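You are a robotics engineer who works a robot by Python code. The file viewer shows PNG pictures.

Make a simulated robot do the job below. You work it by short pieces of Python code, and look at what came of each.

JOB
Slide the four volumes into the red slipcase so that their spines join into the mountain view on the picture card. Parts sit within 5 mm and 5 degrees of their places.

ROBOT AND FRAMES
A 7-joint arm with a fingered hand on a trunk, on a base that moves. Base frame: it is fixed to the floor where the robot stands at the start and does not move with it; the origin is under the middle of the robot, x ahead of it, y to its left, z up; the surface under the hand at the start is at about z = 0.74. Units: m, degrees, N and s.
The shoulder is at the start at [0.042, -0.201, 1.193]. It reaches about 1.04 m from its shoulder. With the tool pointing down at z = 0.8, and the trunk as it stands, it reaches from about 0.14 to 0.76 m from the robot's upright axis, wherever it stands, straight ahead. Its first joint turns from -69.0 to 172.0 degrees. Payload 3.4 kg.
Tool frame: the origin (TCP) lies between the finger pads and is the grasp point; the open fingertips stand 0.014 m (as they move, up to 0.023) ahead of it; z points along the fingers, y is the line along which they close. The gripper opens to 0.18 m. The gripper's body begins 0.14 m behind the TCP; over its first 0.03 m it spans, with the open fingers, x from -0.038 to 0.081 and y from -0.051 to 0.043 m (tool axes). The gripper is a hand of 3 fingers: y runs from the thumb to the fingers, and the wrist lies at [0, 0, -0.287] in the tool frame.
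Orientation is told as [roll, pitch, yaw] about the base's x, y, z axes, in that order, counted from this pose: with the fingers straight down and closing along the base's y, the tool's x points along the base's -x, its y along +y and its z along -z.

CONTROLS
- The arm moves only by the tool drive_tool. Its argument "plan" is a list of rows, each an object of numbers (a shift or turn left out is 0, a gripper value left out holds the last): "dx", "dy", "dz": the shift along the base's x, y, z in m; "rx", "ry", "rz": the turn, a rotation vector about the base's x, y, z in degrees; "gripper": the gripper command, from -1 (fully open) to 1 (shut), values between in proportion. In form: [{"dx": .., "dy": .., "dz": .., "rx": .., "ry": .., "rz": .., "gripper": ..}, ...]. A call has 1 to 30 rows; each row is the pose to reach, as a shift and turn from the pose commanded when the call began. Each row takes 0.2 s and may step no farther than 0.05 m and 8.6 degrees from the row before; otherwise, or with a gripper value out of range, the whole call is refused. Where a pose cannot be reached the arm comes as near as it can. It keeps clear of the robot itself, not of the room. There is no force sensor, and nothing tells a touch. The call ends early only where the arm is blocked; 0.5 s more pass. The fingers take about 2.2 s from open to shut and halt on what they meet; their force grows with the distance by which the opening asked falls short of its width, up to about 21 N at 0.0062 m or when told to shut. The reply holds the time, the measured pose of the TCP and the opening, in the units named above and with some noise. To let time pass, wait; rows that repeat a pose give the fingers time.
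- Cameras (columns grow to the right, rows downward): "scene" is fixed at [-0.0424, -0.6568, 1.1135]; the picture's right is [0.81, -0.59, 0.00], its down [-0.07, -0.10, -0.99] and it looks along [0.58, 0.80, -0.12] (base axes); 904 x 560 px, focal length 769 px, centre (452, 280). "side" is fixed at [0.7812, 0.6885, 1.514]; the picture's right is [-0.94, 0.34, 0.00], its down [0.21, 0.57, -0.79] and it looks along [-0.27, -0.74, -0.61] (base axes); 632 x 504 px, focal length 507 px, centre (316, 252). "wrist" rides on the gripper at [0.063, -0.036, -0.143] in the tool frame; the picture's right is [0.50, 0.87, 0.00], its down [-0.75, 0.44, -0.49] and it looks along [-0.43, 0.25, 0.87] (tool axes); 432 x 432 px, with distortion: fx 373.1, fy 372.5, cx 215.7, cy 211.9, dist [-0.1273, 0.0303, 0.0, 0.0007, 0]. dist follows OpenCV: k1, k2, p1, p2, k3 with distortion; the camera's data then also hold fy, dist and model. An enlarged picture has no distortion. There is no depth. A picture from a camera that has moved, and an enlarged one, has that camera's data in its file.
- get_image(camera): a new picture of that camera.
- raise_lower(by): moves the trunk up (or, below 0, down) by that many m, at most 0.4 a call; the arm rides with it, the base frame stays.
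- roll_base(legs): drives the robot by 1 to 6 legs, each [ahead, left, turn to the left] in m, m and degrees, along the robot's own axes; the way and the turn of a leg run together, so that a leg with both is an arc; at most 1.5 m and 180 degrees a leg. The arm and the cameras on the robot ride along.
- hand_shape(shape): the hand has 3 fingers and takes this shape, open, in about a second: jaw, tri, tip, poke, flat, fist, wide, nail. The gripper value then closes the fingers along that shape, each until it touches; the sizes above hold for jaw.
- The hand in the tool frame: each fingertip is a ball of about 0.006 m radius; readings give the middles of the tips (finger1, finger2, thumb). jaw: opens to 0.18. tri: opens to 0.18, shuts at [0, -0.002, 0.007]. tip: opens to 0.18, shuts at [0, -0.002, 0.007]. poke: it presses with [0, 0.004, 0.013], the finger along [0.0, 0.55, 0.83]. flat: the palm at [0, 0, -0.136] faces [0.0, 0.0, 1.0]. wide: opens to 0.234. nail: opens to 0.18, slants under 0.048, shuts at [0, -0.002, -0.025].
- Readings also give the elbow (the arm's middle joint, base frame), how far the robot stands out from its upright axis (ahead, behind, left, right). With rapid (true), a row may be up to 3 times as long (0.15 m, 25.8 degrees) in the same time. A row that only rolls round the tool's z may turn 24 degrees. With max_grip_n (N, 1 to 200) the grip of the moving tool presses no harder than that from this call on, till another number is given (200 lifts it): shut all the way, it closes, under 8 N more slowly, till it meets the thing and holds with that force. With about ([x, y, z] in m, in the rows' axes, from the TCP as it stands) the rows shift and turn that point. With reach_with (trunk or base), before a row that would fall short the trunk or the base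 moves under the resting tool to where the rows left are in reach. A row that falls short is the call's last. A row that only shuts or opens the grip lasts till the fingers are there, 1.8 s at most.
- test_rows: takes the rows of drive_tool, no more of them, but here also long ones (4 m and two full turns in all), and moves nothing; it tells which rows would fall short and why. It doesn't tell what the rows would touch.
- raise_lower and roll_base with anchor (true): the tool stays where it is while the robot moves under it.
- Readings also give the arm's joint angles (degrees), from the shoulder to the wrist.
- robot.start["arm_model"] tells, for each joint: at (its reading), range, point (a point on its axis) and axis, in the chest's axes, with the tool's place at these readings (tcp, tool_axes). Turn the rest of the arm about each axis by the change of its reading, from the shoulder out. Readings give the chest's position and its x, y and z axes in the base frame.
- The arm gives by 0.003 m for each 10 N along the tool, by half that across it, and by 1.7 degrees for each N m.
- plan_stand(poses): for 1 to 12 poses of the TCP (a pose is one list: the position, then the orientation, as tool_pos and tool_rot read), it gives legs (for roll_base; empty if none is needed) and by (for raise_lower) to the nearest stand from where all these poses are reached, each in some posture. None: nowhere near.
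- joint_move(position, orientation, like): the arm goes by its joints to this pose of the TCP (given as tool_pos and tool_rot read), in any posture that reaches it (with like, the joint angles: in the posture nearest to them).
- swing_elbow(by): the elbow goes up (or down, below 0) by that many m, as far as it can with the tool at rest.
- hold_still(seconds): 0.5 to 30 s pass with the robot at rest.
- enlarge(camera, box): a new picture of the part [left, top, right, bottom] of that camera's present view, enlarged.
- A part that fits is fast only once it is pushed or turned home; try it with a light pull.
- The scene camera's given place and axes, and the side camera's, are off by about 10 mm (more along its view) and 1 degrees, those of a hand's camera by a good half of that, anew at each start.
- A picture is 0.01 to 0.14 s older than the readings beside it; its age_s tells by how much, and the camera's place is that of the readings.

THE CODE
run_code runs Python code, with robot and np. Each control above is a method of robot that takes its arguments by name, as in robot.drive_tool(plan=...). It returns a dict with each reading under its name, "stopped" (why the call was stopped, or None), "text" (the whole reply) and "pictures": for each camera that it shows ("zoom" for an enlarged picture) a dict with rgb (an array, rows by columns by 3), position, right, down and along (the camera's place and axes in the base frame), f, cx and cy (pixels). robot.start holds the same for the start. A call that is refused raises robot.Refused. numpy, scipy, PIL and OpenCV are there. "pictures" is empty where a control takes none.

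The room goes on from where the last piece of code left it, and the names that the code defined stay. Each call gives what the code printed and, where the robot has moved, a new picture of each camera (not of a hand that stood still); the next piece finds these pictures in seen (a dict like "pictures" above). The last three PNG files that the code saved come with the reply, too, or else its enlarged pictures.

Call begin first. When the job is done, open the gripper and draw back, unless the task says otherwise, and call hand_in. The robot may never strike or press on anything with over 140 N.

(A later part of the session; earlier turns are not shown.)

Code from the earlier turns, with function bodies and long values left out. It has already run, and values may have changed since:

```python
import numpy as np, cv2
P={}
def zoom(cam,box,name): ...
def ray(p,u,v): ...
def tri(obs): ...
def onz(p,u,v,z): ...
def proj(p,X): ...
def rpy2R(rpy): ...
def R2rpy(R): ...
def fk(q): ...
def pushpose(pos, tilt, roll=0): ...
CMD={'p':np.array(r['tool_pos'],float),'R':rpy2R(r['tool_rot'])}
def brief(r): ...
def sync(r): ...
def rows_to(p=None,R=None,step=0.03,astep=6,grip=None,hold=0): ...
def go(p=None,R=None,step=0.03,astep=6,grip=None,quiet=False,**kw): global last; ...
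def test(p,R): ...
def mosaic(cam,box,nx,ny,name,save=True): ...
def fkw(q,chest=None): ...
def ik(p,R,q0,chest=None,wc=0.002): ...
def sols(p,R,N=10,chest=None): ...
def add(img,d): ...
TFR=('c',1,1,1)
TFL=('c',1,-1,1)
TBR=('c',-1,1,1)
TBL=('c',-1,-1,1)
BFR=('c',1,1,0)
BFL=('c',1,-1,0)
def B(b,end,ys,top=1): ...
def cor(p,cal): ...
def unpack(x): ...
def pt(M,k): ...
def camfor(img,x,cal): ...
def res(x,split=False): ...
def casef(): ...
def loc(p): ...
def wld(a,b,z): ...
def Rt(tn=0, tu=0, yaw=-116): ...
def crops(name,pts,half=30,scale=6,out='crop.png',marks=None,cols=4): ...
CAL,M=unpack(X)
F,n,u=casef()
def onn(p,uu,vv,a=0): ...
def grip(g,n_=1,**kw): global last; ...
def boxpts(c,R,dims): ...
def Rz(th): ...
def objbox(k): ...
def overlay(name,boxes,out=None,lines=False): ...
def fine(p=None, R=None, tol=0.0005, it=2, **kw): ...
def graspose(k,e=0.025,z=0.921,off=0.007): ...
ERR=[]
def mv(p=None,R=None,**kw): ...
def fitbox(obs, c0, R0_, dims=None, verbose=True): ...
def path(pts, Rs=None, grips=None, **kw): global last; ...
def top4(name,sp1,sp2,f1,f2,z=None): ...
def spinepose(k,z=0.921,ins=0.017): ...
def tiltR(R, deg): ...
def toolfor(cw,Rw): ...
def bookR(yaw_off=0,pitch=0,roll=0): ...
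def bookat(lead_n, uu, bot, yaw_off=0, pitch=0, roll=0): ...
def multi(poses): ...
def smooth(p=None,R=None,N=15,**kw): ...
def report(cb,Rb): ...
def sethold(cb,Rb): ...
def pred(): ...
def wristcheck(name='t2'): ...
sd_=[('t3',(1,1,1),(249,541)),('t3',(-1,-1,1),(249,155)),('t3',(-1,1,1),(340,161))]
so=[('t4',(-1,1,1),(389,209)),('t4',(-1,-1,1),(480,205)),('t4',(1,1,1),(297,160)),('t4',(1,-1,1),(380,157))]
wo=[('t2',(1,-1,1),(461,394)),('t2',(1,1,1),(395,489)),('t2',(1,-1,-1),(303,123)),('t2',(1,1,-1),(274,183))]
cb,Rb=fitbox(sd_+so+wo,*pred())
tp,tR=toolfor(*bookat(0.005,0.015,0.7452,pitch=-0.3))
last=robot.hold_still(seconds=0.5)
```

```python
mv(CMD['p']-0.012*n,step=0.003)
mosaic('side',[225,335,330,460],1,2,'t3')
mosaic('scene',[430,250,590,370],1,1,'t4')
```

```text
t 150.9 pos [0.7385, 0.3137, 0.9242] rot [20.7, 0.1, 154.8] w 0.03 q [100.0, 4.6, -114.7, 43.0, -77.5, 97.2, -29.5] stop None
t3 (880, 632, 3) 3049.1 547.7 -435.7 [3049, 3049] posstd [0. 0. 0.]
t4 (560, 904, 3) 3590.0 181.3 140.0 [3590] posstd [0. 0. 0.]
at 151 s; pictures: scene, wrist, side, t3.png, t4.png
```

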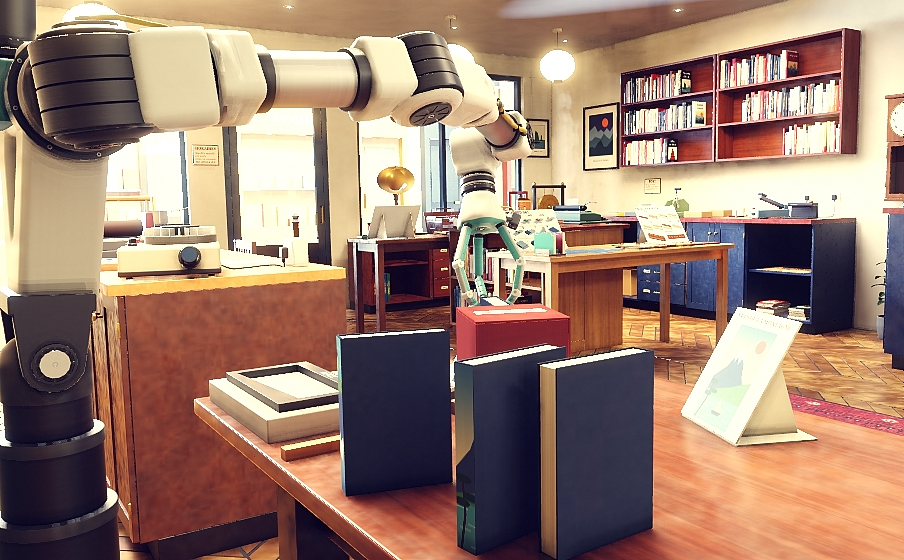

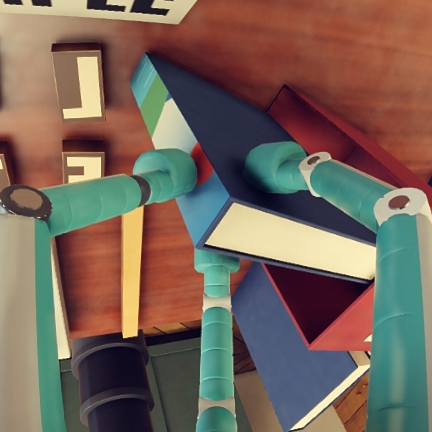

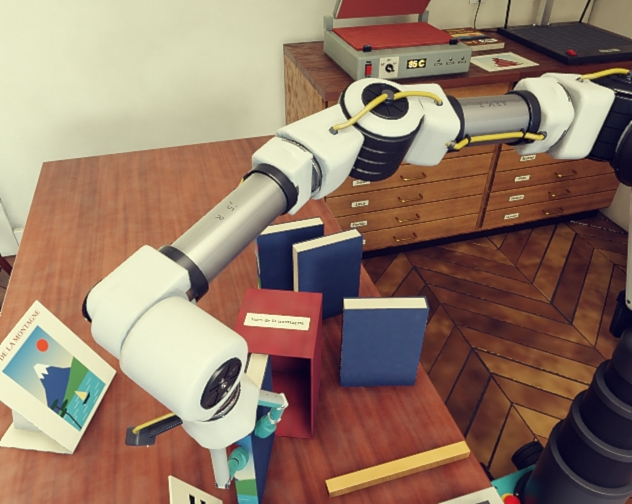

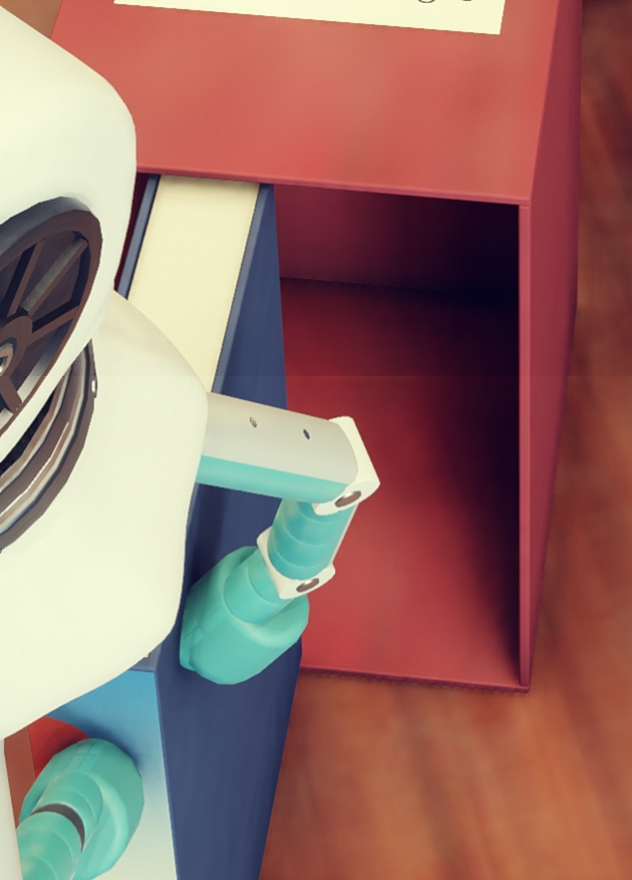

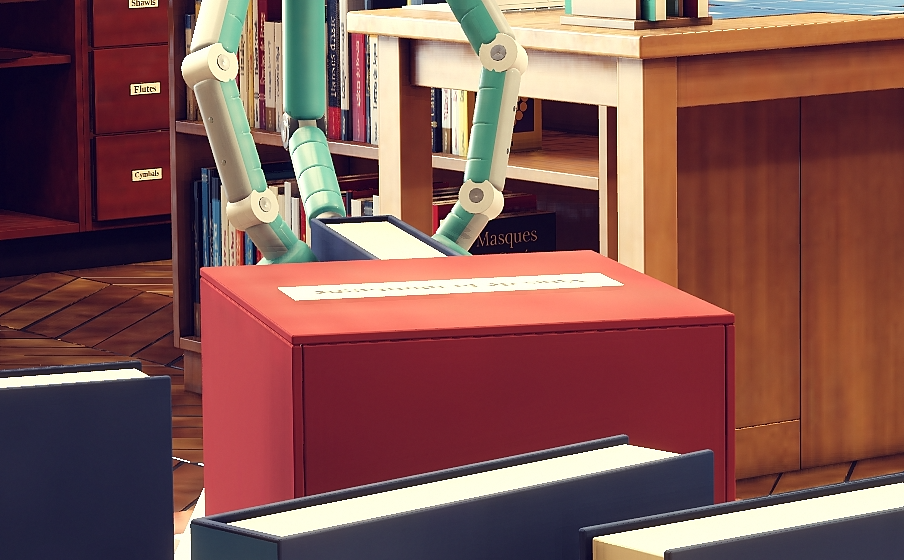

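```python
REF={'t3':P['t3']['rgb'].copy(),'t4':P['t4']['rgb'].copy()}
def shift(a,b,x,y,h=22,s=30):
    A=cv2.cvtColor(a,cv2.COLOR_RGB2GRAY);B_=cv2.cvtColor(b,cv2.COLOR_RGB2GRAY)
    y0=max(0,y-h-s);x0_=max(0,x-h-s)
    m=cv2.matchTemplate(B_[y0:y+h+s,x0_:x+h+s],A[y-h:y+h,x-h:x+h],cv2.TM_CCOEFF_NORMED); _,v,_,l=cv2.minMaxLoc(m)
    return (l[0]+x0_-(x-h),l[1]+y0-(y-h),round(v,2))
def watch():
    mosaic('side',[225,335,330,460],1,2,'t3'); mosaic('scene',[430,250,590,370],1,1,'t4')
    print('case shift px: scene',shift(REF['t4'],P['t4']['rgb'],294,340),shift(REF['t4'],P['t4']['rgb'],735,318),shift(REF['t4'],P['t4']['rgb'],360,292),'side',shift(REF['t3'],P['t3']['rgb'],495,30),shift(REF['t3'],P['t3']['rgb'],529,690))
mv(CMD['p']-0.023*n,step=0.004)
smooth(CMD['p']-0.0597*u,N=12)
watch()
```

```text
t 152.4 pos [0.7256, 0.2927, 0.9234] rot [20.7, 0.1, 154.8] w 0.03 q [101.1, 8.9, -114.6, 49.7, -78.0, 96.3, -27.3] stop None
t 155.2 pos [0.6733, 0.32, 0.9238] rot [20.8, 0.1, 154.8] w 0.0301 q [102.6, 11.2, -113.3, 62.9, -77.4, 95.7, -16.6] stop None
t3 (880, 632, 3) 3049.1 547.7 -435.7 [3049, 3049] posstd [0. 0. 0.]
t4 (560, 904, 3) 3590.0 181.3 140.0 [3590] posstd [0. 0. 0.]
case shift px: scene (0, 0, 1.0) (0, 0, 1.0) (0, 0, 1.0) side (-14, 11, 0.7) (0, 0, 0.78)
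at 155 s; pictures: scene, wrist, side, t3.png, t4.png
```

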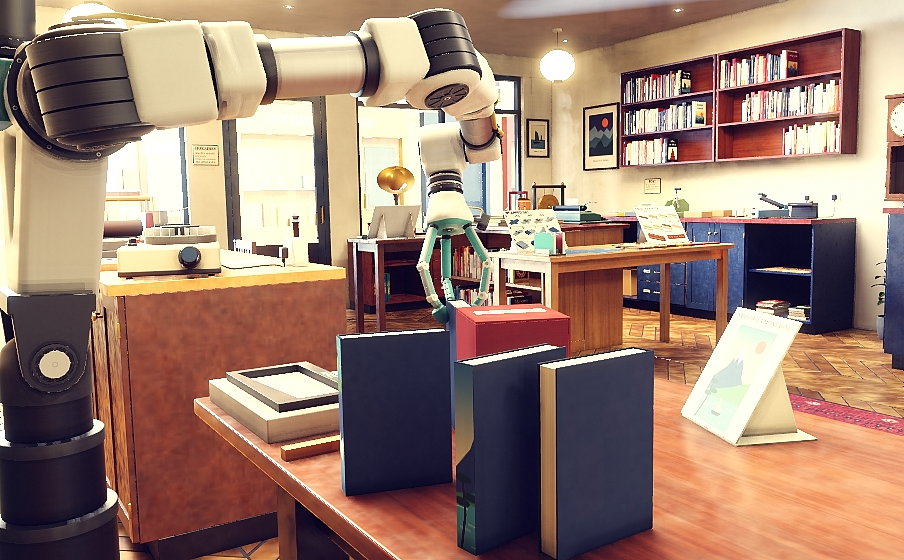

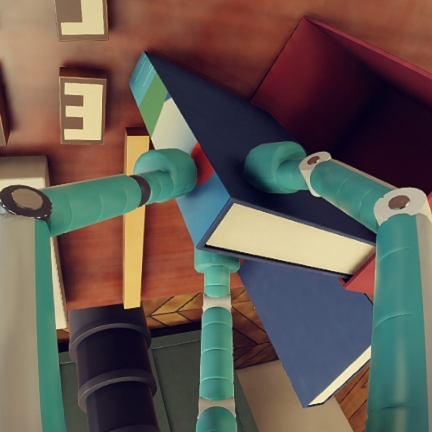

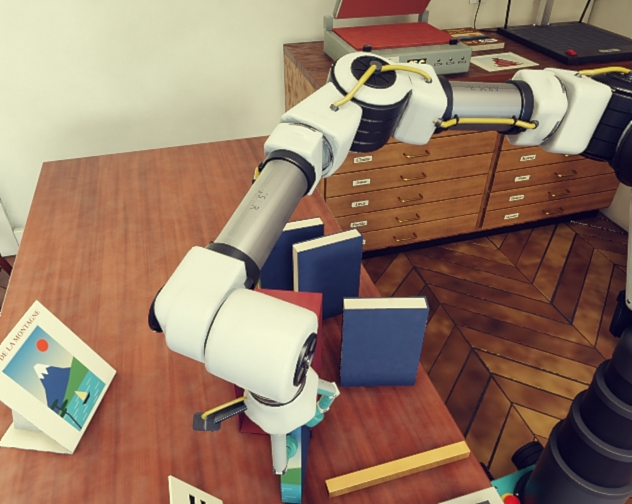

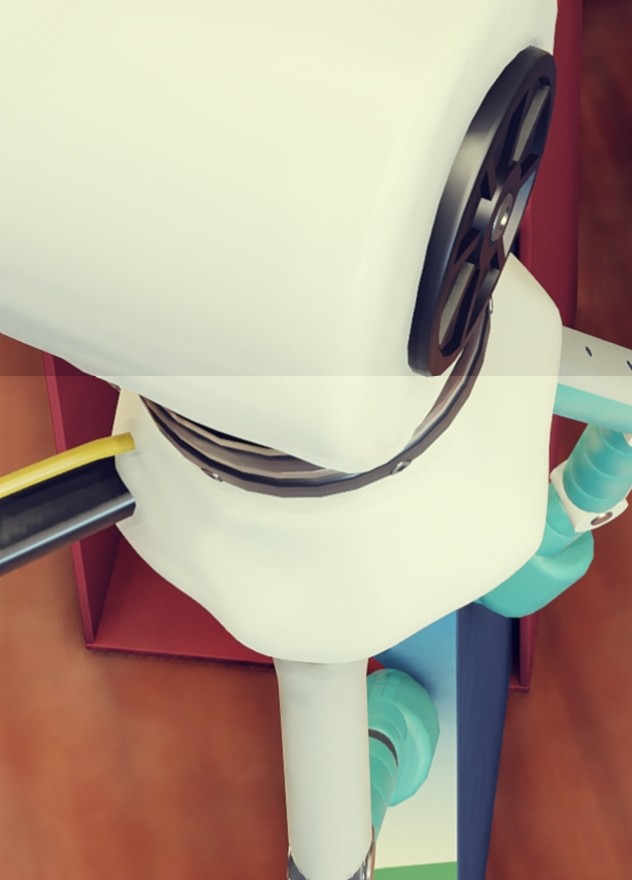

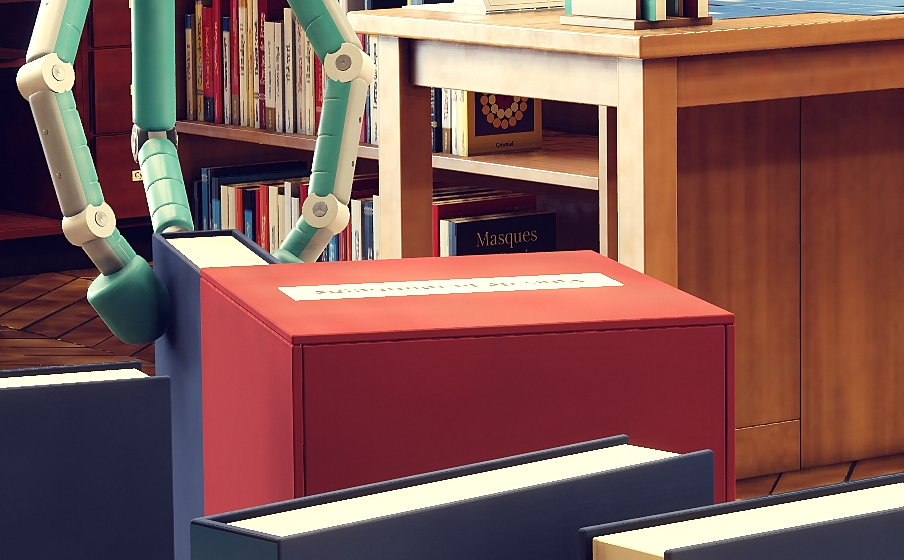

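```python
smooth(CMD['p']-0.032*n-0.001*u,N=10)
watch()
smooth(CMD['p']-0.030*n,N=10)
watch()
mosaic('wrist',[0,0,432,432],2,2,'t2')
```

```text
t 157.4 pos [0.6581, 0.2908, 0.9241] rot [20.7, -0.1, 154.9] w 0.0301 q [103.6, 16.1, -113.5, 69.7, -78.2, 95.0, -14.9] stop None
t3 (880, 632, 3) 3049.1 547.7 -435.7 [3049, 3049] posstd [0. 0. 0.]
t4 (560, 904, 3) 3590.0 181.3 140.0 [3590] posstd [0. 0. 0.]
case shift px: scene (0, 0, 0.99) (0, 0, 0.99) (0, 0, 0.98) side (-18, 15, 0.62) (2, 0, 0.71)
t 159.9 pos [0.6463, 0.2647, 0.9237] rot [20.8, 0.0, 154.8] w 0.0301 q [104.4, 20.4, -113.8, 74.9, -79.1, 94.5, -14.0] stop None
t3 (880, 632, 3) 3049.1 547.7 -435.7 [3049, 3049] posstd [0. 0. 0.]
t4 (560, 904, 3) 3590.0 181.3 140.0 [3590] posstd [0. 0. 0.]
case shift px: scene (0, 0, 0.98) (0, 0, 0.98) (25, -1, 0.96) side (-16, -8, 0.53) (3, -1, 0.73)
t2 (866, 866, 3) 684.5 433.2 424.0 [684, 686, 681, 682] posstd [0. 0. 0.]
at 160 s; pictures: scene, wrist, side, t3.png, t4.png, t2.png
```

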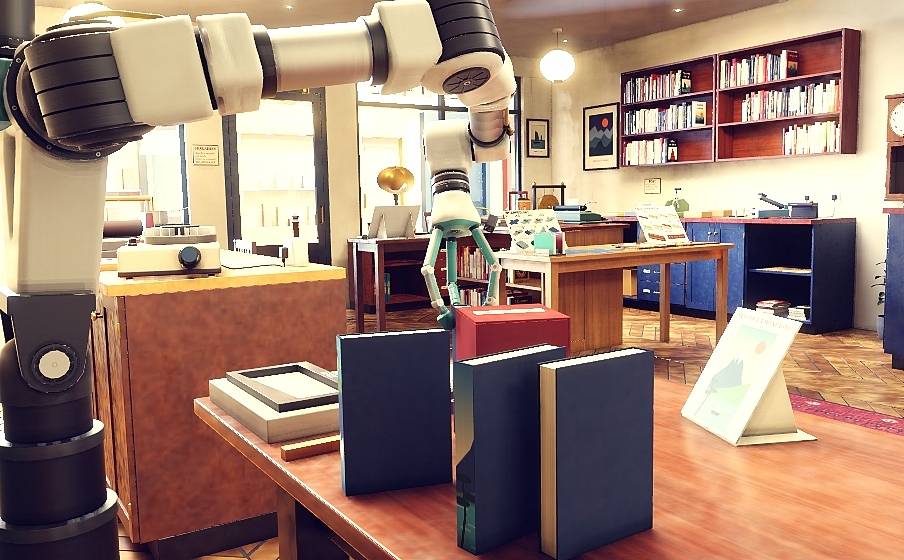

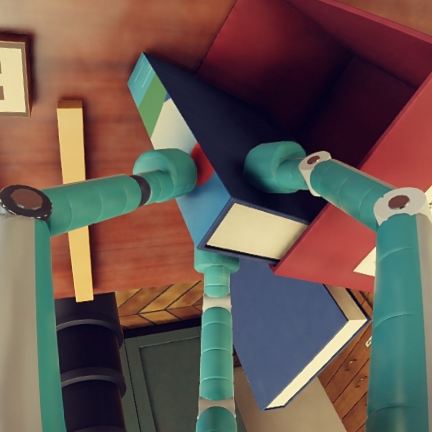

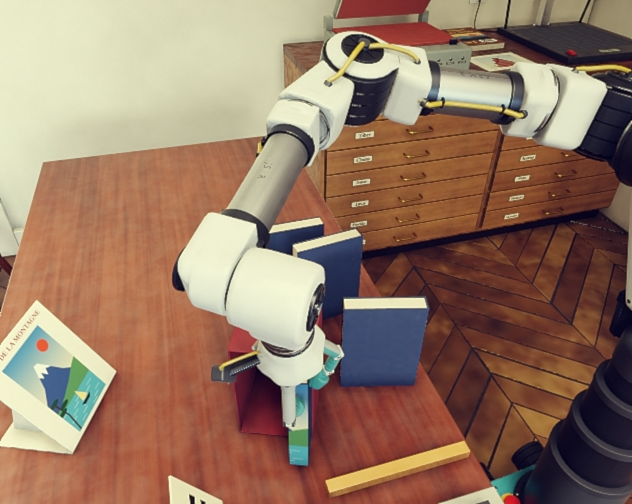

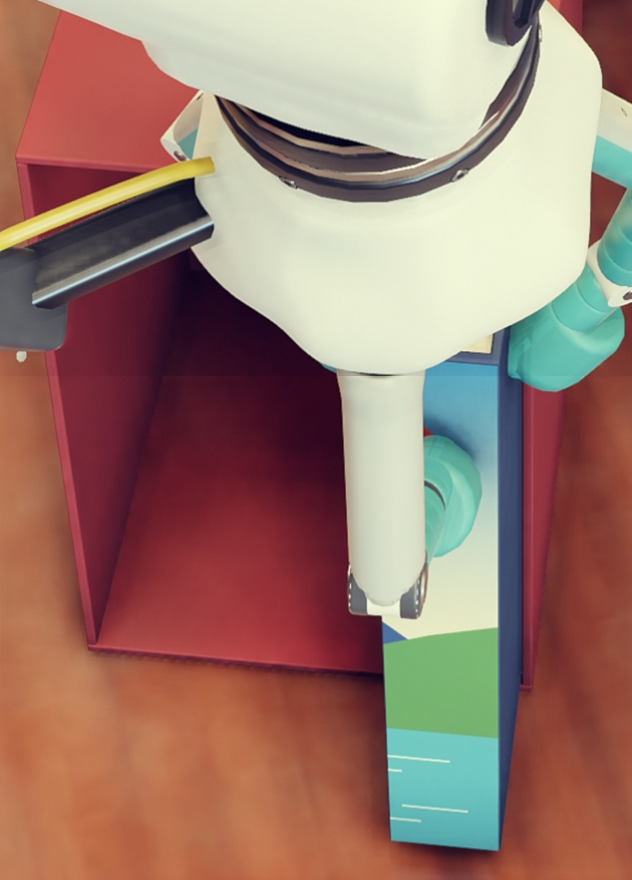

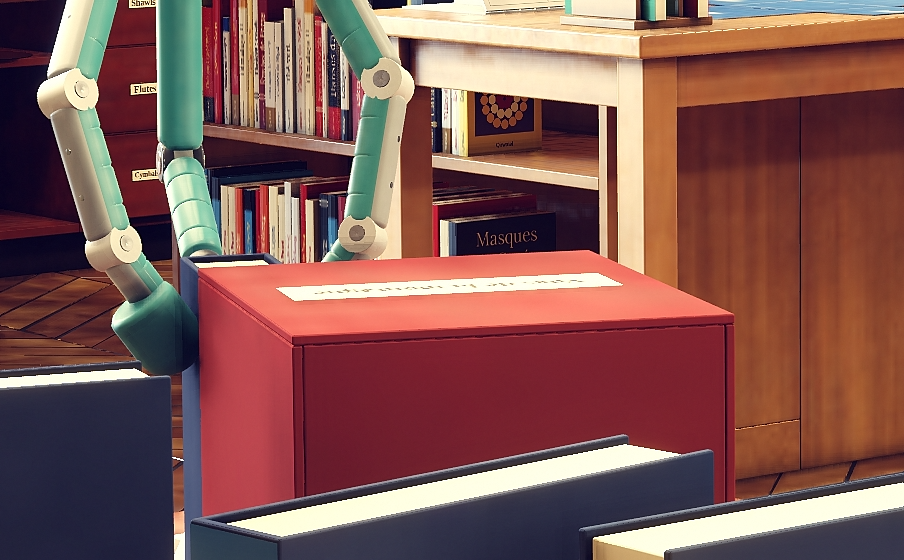

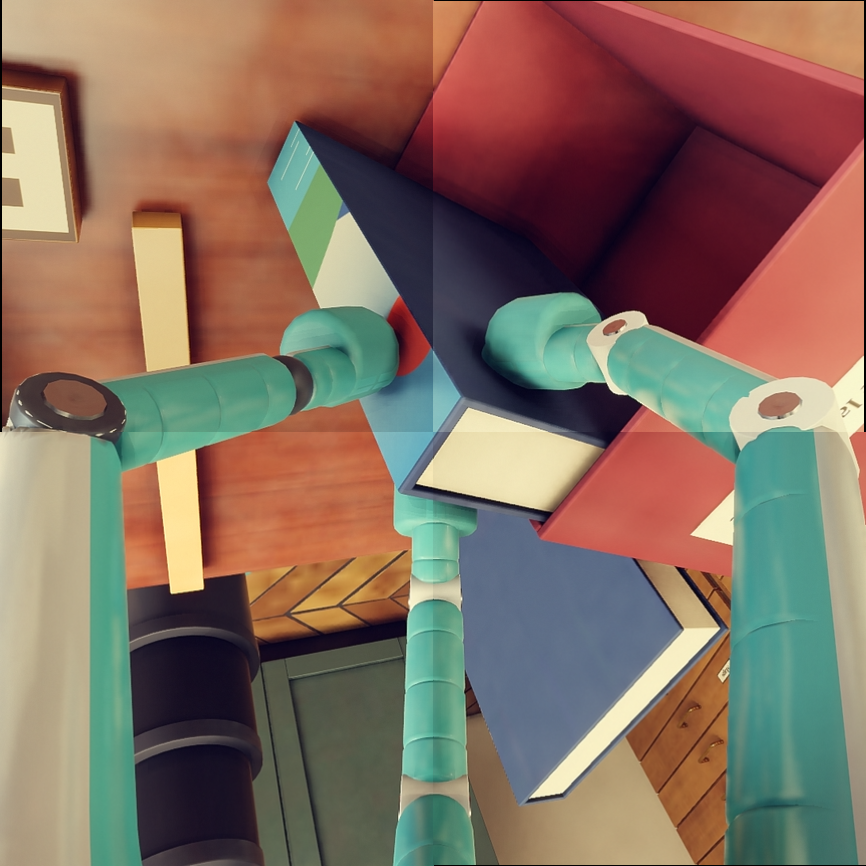

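```python
mv(CMD['p']+[0,0,-0.0015],step=0.001)
for g in [0.66,0.58,0.5,0.42]:
    grip(g,2)
hold_p=CMD['p'].copy(); hold_R=CMD['R'].copy(); print(loc(hold_p))
mv(CMD['p']+0.06*n,step=0.01)
grip(0.93,3)
def pushR(t): return tiltR(rpy2R([0,0,np.degrees(M['c'][2])+90]),t)
print(test(wld(0.08,-0.046,0.82),pushR(32)))
watch()
mosaic('wrist',[0,0,432,432],2,2,'t2')
```

```text
t 160.5 pos [0.6458, 0.2638, 0.9219] rot [20.8, 0.0, 154.8] w 0.0301 q [104.3, 20.3, -113.9, 74.7, -79.2, 94.5, -14.2] stop None
g 0.66 w 0.0312 [[0.0206, 0.0113, 0.0071], [-0.02, 0.0124, 0.0065], [0.0005, -0.0182, 0.0057]] None
g 0.58 w 0.0377 [[0.0223, 0.0118, 0.0064], [-0.0215, 0.0121, 0.0075], [0.0001, -0.0245, 0.0066]] None
g 0.5 w 0.0438 [[0.0254, 0.0142, 0.0084], [-0.0248, 0.014, 0.0072], [-0.0005, -0.0292, 0.0077]] None
g 0.42 w 0.0507 [[0.0282, 0.0164, 0.0084], [-0.0282, 0.0161, 0.0078], [-0.0003, -0.0341, 0.0078]] None
[ 0.0389 -0.045   0.9227]
t 166.0 pos [0.6717, 0.3176, 0.9217] rot [21.1, -0.3, 154.7] w 0.0507 q [102.0, 11.4, -112.7, 63.0, -78.0, 96.2, -16.6] stop None
g 0.93 w 0.0066 [[0.0078, 0.0047, 0.0077], [-0.0089, 0.0051, 0.0073], [0.0001, -0.0101, 0.0074]] None
every row is in reach
fingertips at the last pose, as now bent (base frame): [[0.667, 0.29, 0.815], [0.652, 0.298, 0.816], [0.665, 0.305, 0.808]]
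t3 (880, 632, 3) 3049.1 547.7 -435.7 [3049, 3049] posstd [0. 0. 0.]
t4 (560, 904, 3) 3590.0 181.3 140.0 [3590] posstd [0. 0. 0.]
case shift px: scene (0, 0, 0.98) (0, 0, 0.99) (26, -1, 0.96) side (-8, 12, 0.68) (3, -1, 0.71)
t2 (866, 866, 3) 684.5 433.2 424.0 [684, 686, 681, 682] posstd [0. 0. 0.]
at 167 s; pictures: scene, wrist, side, t3.png, t4.png, t2.png
```

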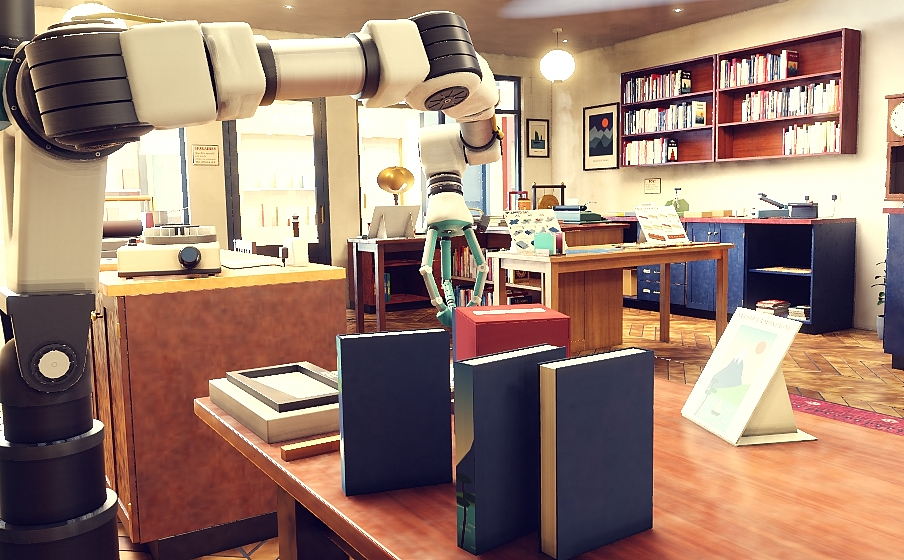

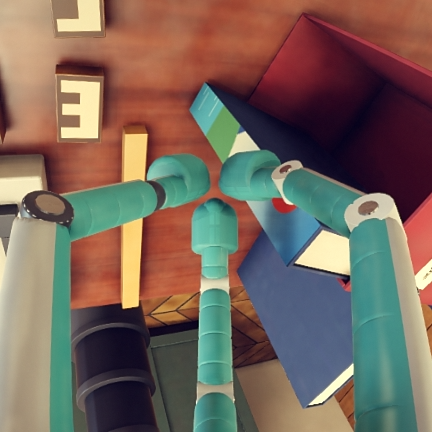

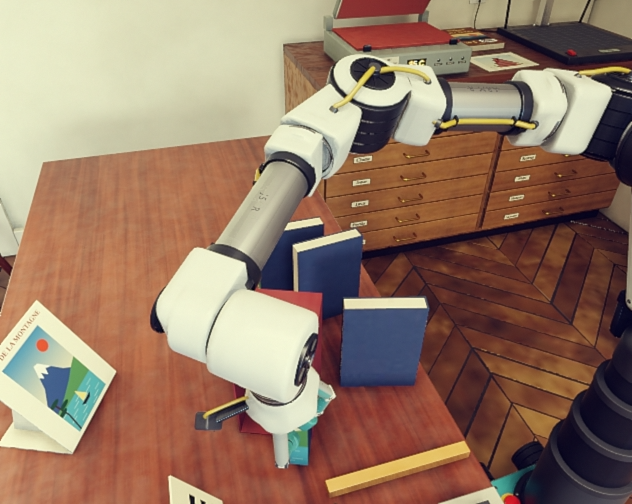

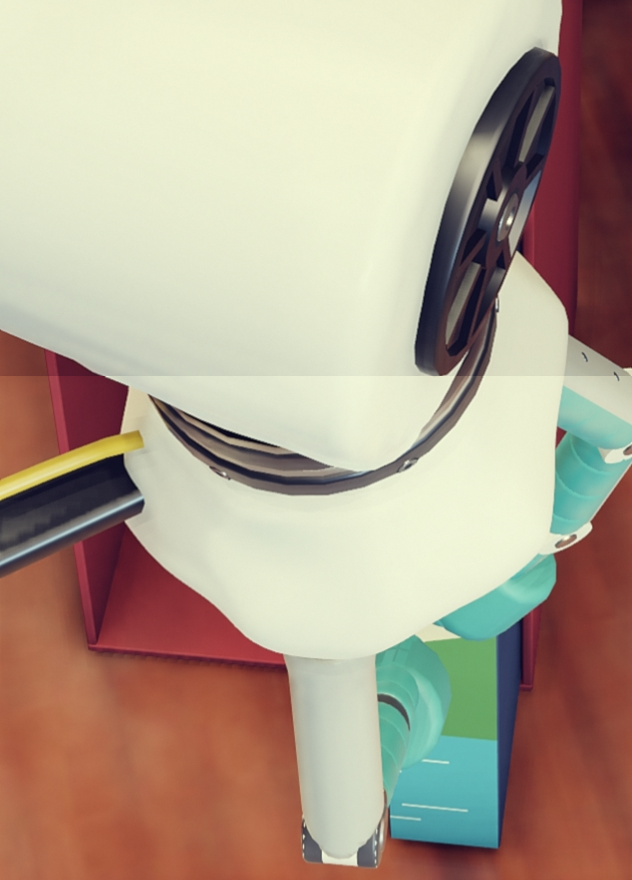

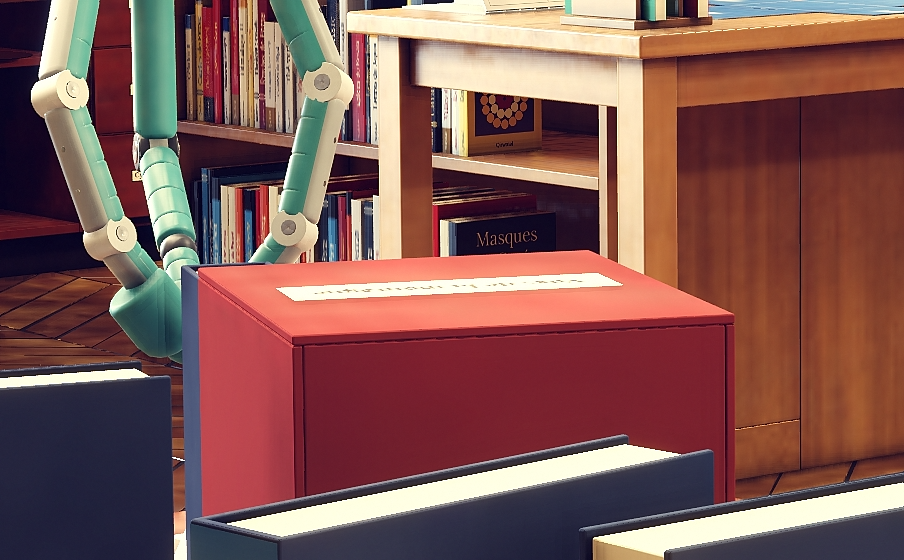

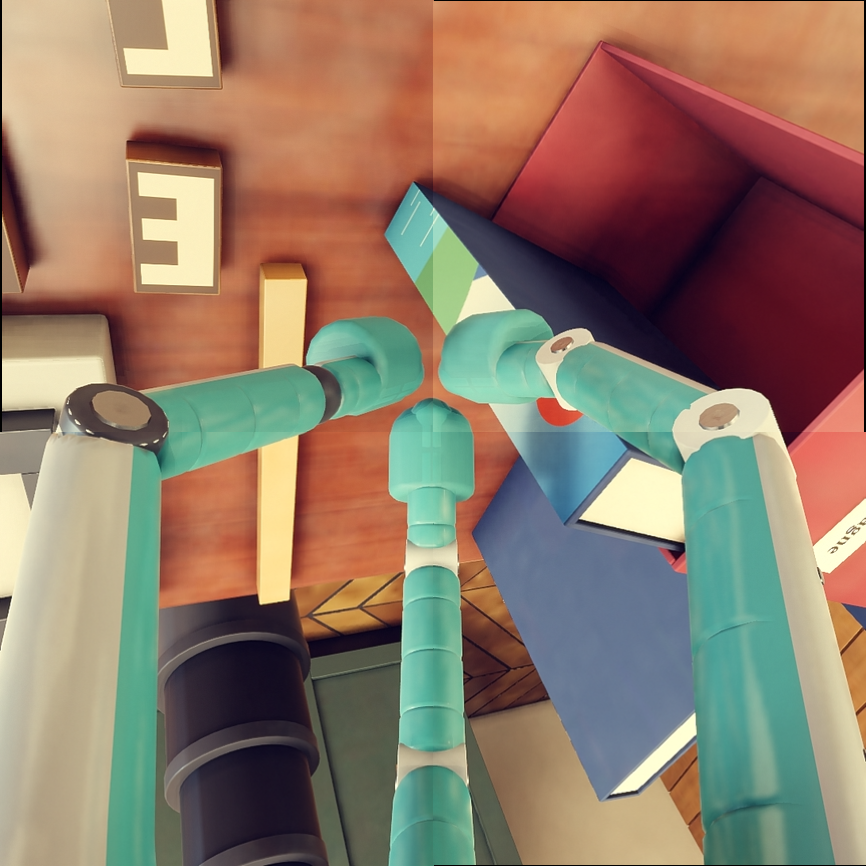

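```python
grip(1,1,max_grip_n=5)
print(test(wld(0.08,-0.044,0.82),pushR(36)))
smooth(wld(0.085,-0.044,0.82),pushR(36),N=12)
mosaic('wrist',[0,0,432,432],2,2,'t1')
mv(wld(0.040,-0.044,0.82),step=0.005)
watch()
mosaic('wrist',[0,0,432,432],2,2,'t2')
```

```text
g 1 w 0.0 [[0.0035, 0.0028, 0.0077], [-0.0049, 0.0032, 0.0071], [0.0004, -0.0047, 0.0067]] None
every row is in reach
fingertips at the last pose, as now bent (base frame): [[0.666, 0.292, 0.815], [0.658, 0.297, 0.815], [0.665, 0.3, 0.811]]
t 171.2 pos [0.6674, 0.3052, 0.8189] rot [35.7, 0.0, 154.4] w 0.0 q [90.6, -2.0, -122.6, 42.0, -80.3, 100.1, -22.6] stop None
t1 (866, 866, 3) 684.5 433.2 424.0 [684, 686, 681, 682] posstd [0. 0. 0.]
t 173.4 pos [0.6477, 0.2645, 0.8188] rot [35.7, 0.0, 154.4] w 0.0 q [93.0, 5.5, -122.6, 54.3, -81.2, 98.0, -18.2] stop None
t3 (880, 632, 3) 3049.1 547.7 -435.7 [3049, 3049] posstd [0. 0. 0.]
t4 (560, 904, 3) 3590.0 181.3 140.0 [3590] posstd [0. 0. 0.]
case shift px: scene (1, 1, 0.98) (0, 0, 0.98) (-10, 1, 0.94) side (2, -2, 1.0) (9, 30, 0.44)
t2 (866, 866, 3) 684.5 433.2 424.0 [684, 686, 681, 682] posstd [0. 0. 0.]
at 173 s; pictures: scene, wrist, side, t3.png, t4.png, t2.png
```

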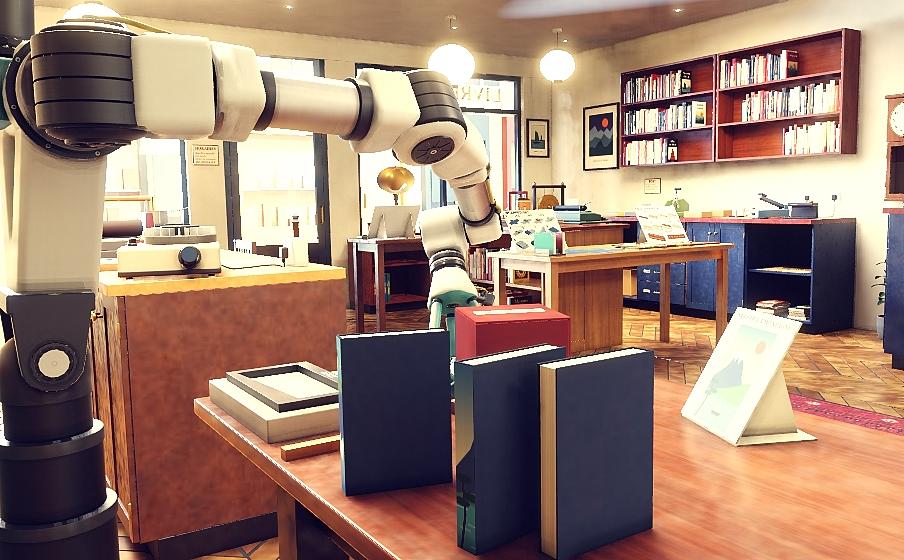

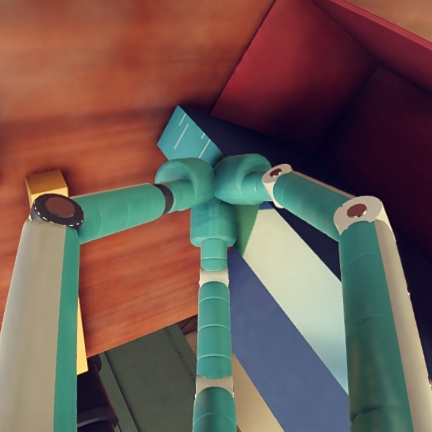

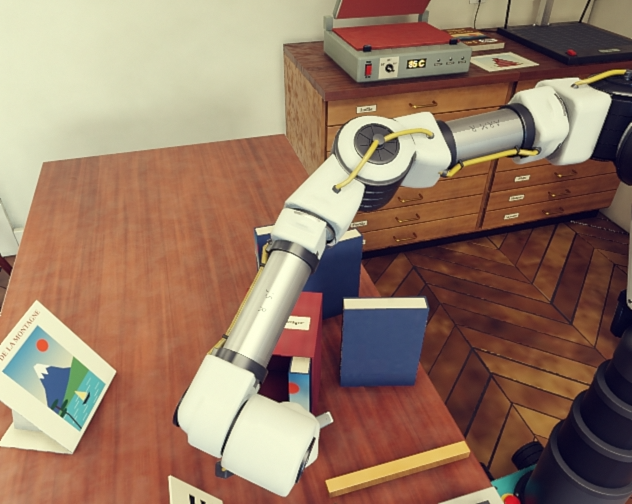

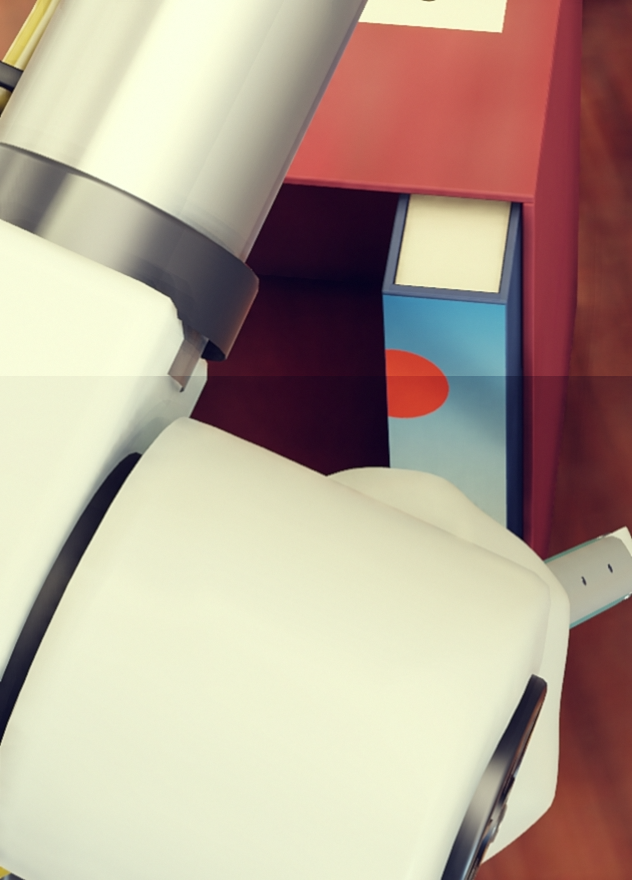

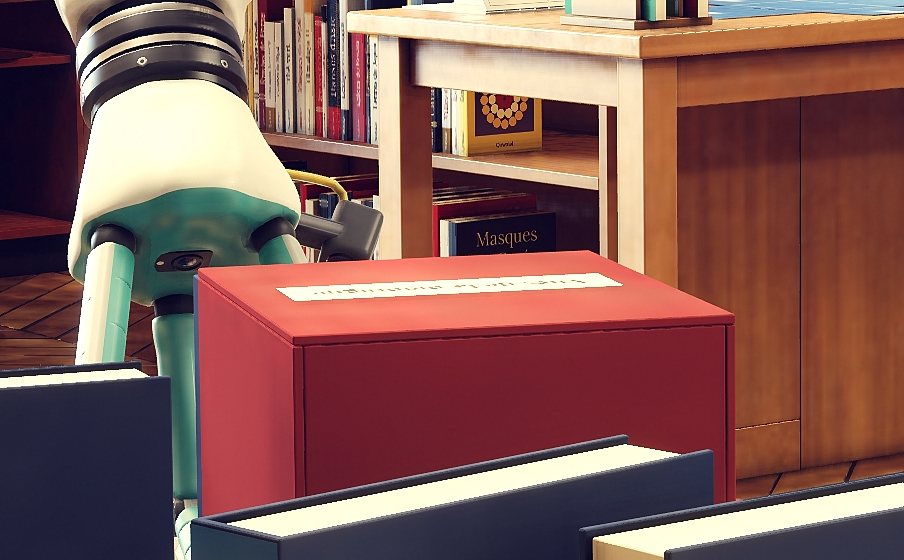

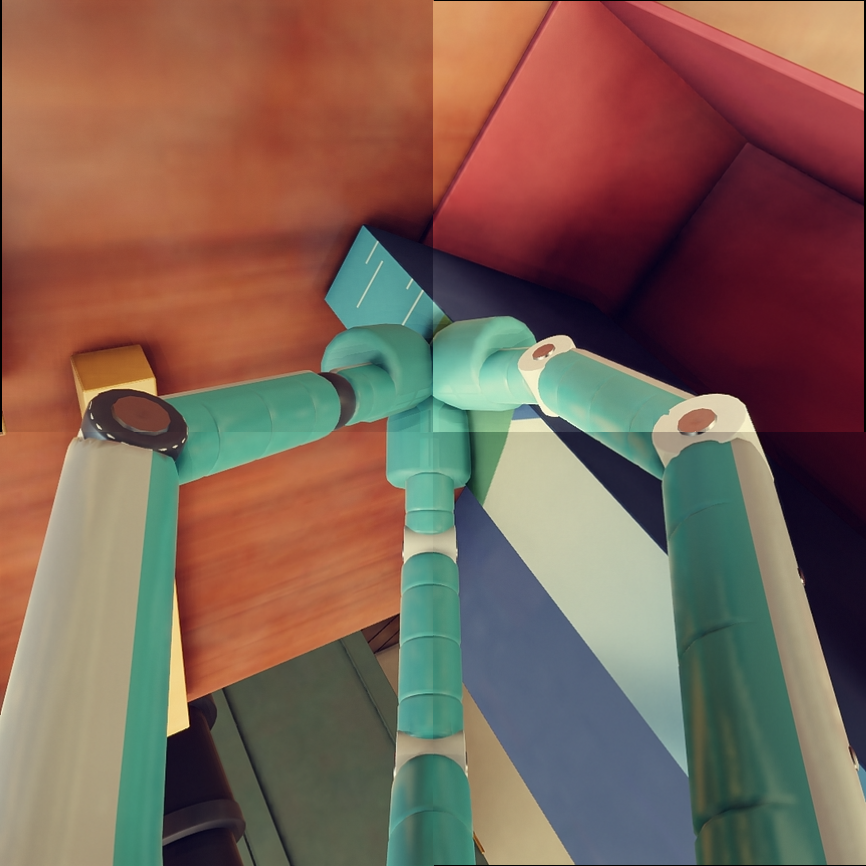

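```python
cs=cor(P['t3'],CAL)
a=loc(onz(cs,506,303,0.9415)); b=loc(onz(cs,383,293,0.9415)); cc_=loc(onz(cs,533,201,0.9477)); print(a,b,cc_)
prot=(a[0]+b[0])/2-cc_[0]; print('protrusion',prot)
mv(CMD['p']-(prot-0.005)*n,step=0.004)
watch()
```

```text
[ 0.0265 -0.0607  0.9415] [ 0.0267 -0.0315  0.9415] [ 0.0002 -0.0642  0.9477]
protrusion 0.02637962373729789
t 174.9 pos [0.6386, 0.2451, 0.8192] rot [35.7, 0.0, 154.4] w 0.0 q [93.9, 8.8, -122.9, 59.1, -81.7, 97.1, -16.8] stop None
t3 (880, 632, 3) 3049.1 547.7 -435.7 [3049, 3049] posstd [0. 0. 0.]
t4 (560, 904, 3) 3590.0 181.3 140.0 [3590] posstd [0. 0. 0.]
case shift px: scene (1, 1, 0.98) (0, 0, 0.97) (-9, 1, 0.94) side (2, -2, 1.0) (-1, 2, 0.48)
at 175 s; pictures: scene, wrist, side, t3.png, t4.png
```

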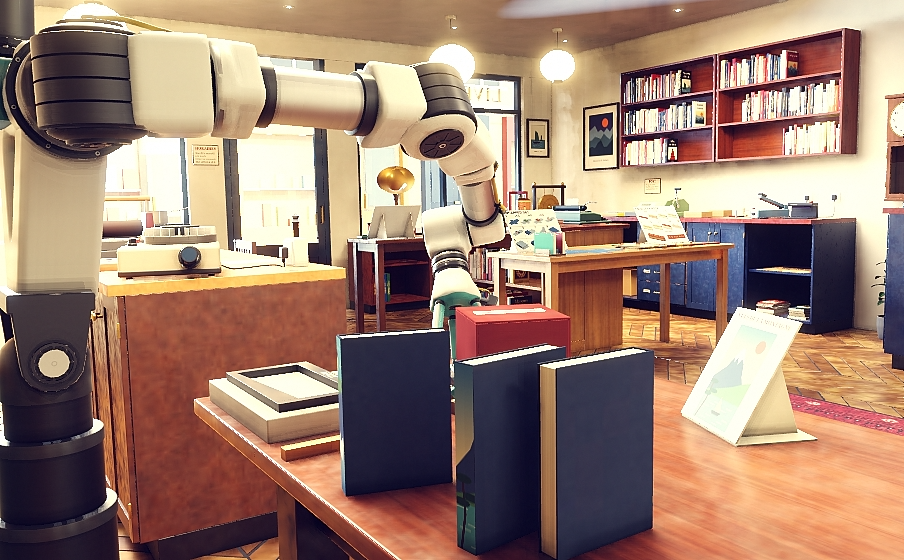

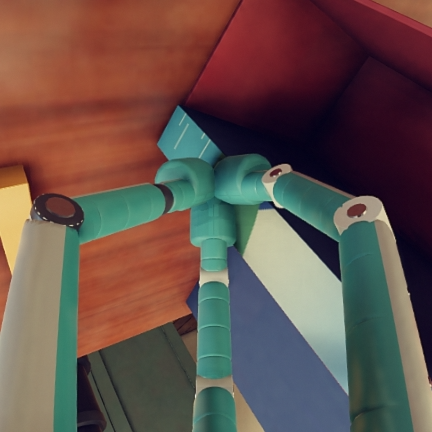

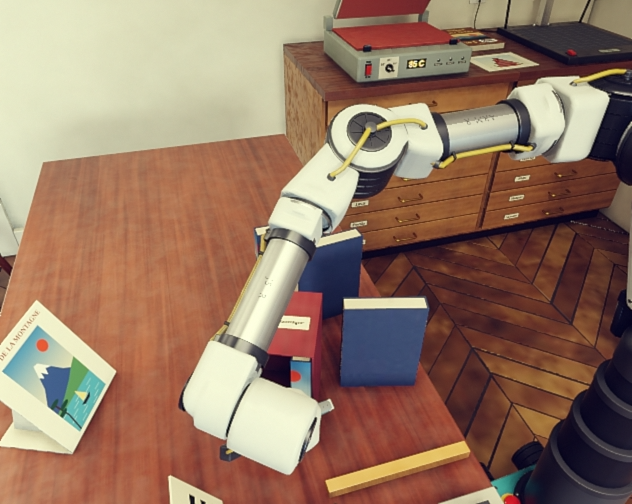

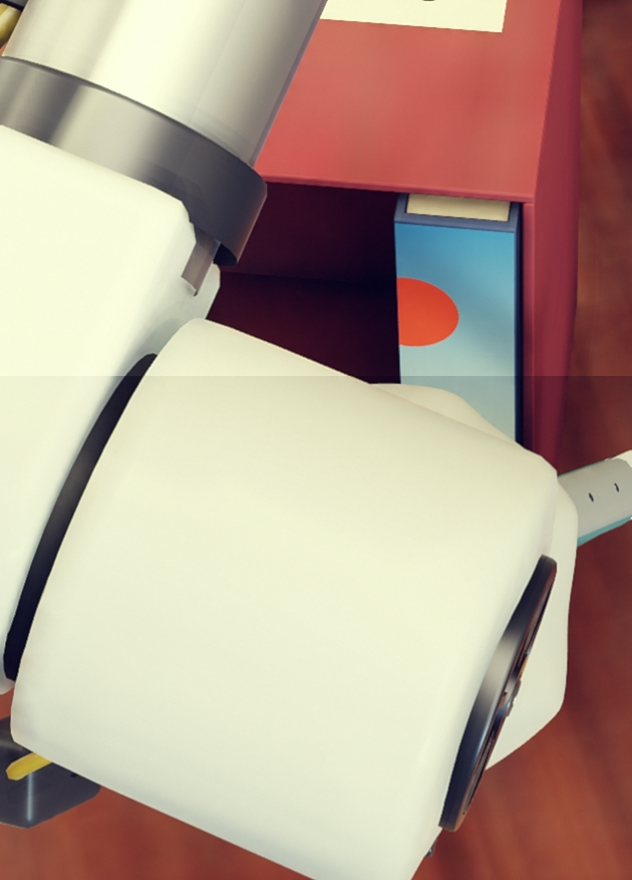

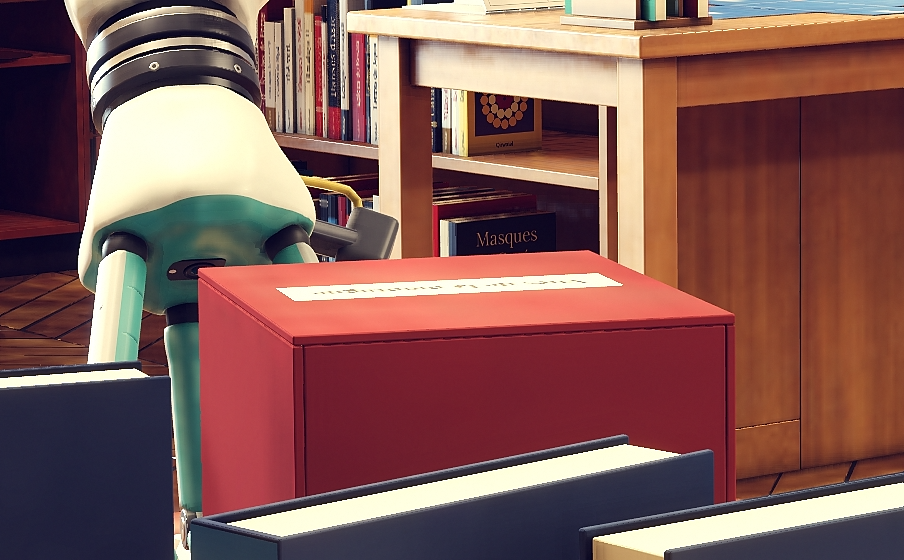

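```python
def home(maxn=4,stepn=0.0015,ref=(495,30)):
    a=mosaic('side',[225,335,330,460],1,2,'h0',save=False)['rgb']
    for i in range(maxn):
        mv(CMD['p']-stepn*n,quiet=True)
        b=mosaic('side',[225,335,330,460],1,2,'t3')['rgb']; s_=shift(a,b,*ref,s=12); print(i,loc(CMD['p']),s_)
        if s_[1]<=-2 and s_[2]>0.9: break
home()
```

```text
h0 (880, 632, 3) 3049.1 547.7 -435.7 [3049, 3049] posstd [0. 0. 0.]
t3 (880, 632, 3) 3049.1 547.7 -435.7 [3049, 3049] posstd [0. 0. 0.]
0 [ 0.0171 -0.044   0.82  ] (0, 0, 1.0)
t3 (880, 632, 3) 3049.1 547.7 -435.7 [3049, 3049] posstd [0. 0. 0.]
1 [ 0.0156 -0.044   0.82  ] (0, -1, 0.99)
t3 (880, 632, 3) 3049.1 547.7 -435.7 [3049, 3049] posstd [0. 0. 0.]
2 [ 0.0141 -0.044   0.82  ] (1, -1, 1.0)
t3 (880, 632, 3) 3049.1 547.7 -435.7 [3049, 3049] posstd [0. 0. 0.]
3 [ 0.0126 -0.044   0.82  ] (3, -7, 1.0)
at 177 s; pictures: scene, wrist, side, t3.png
```

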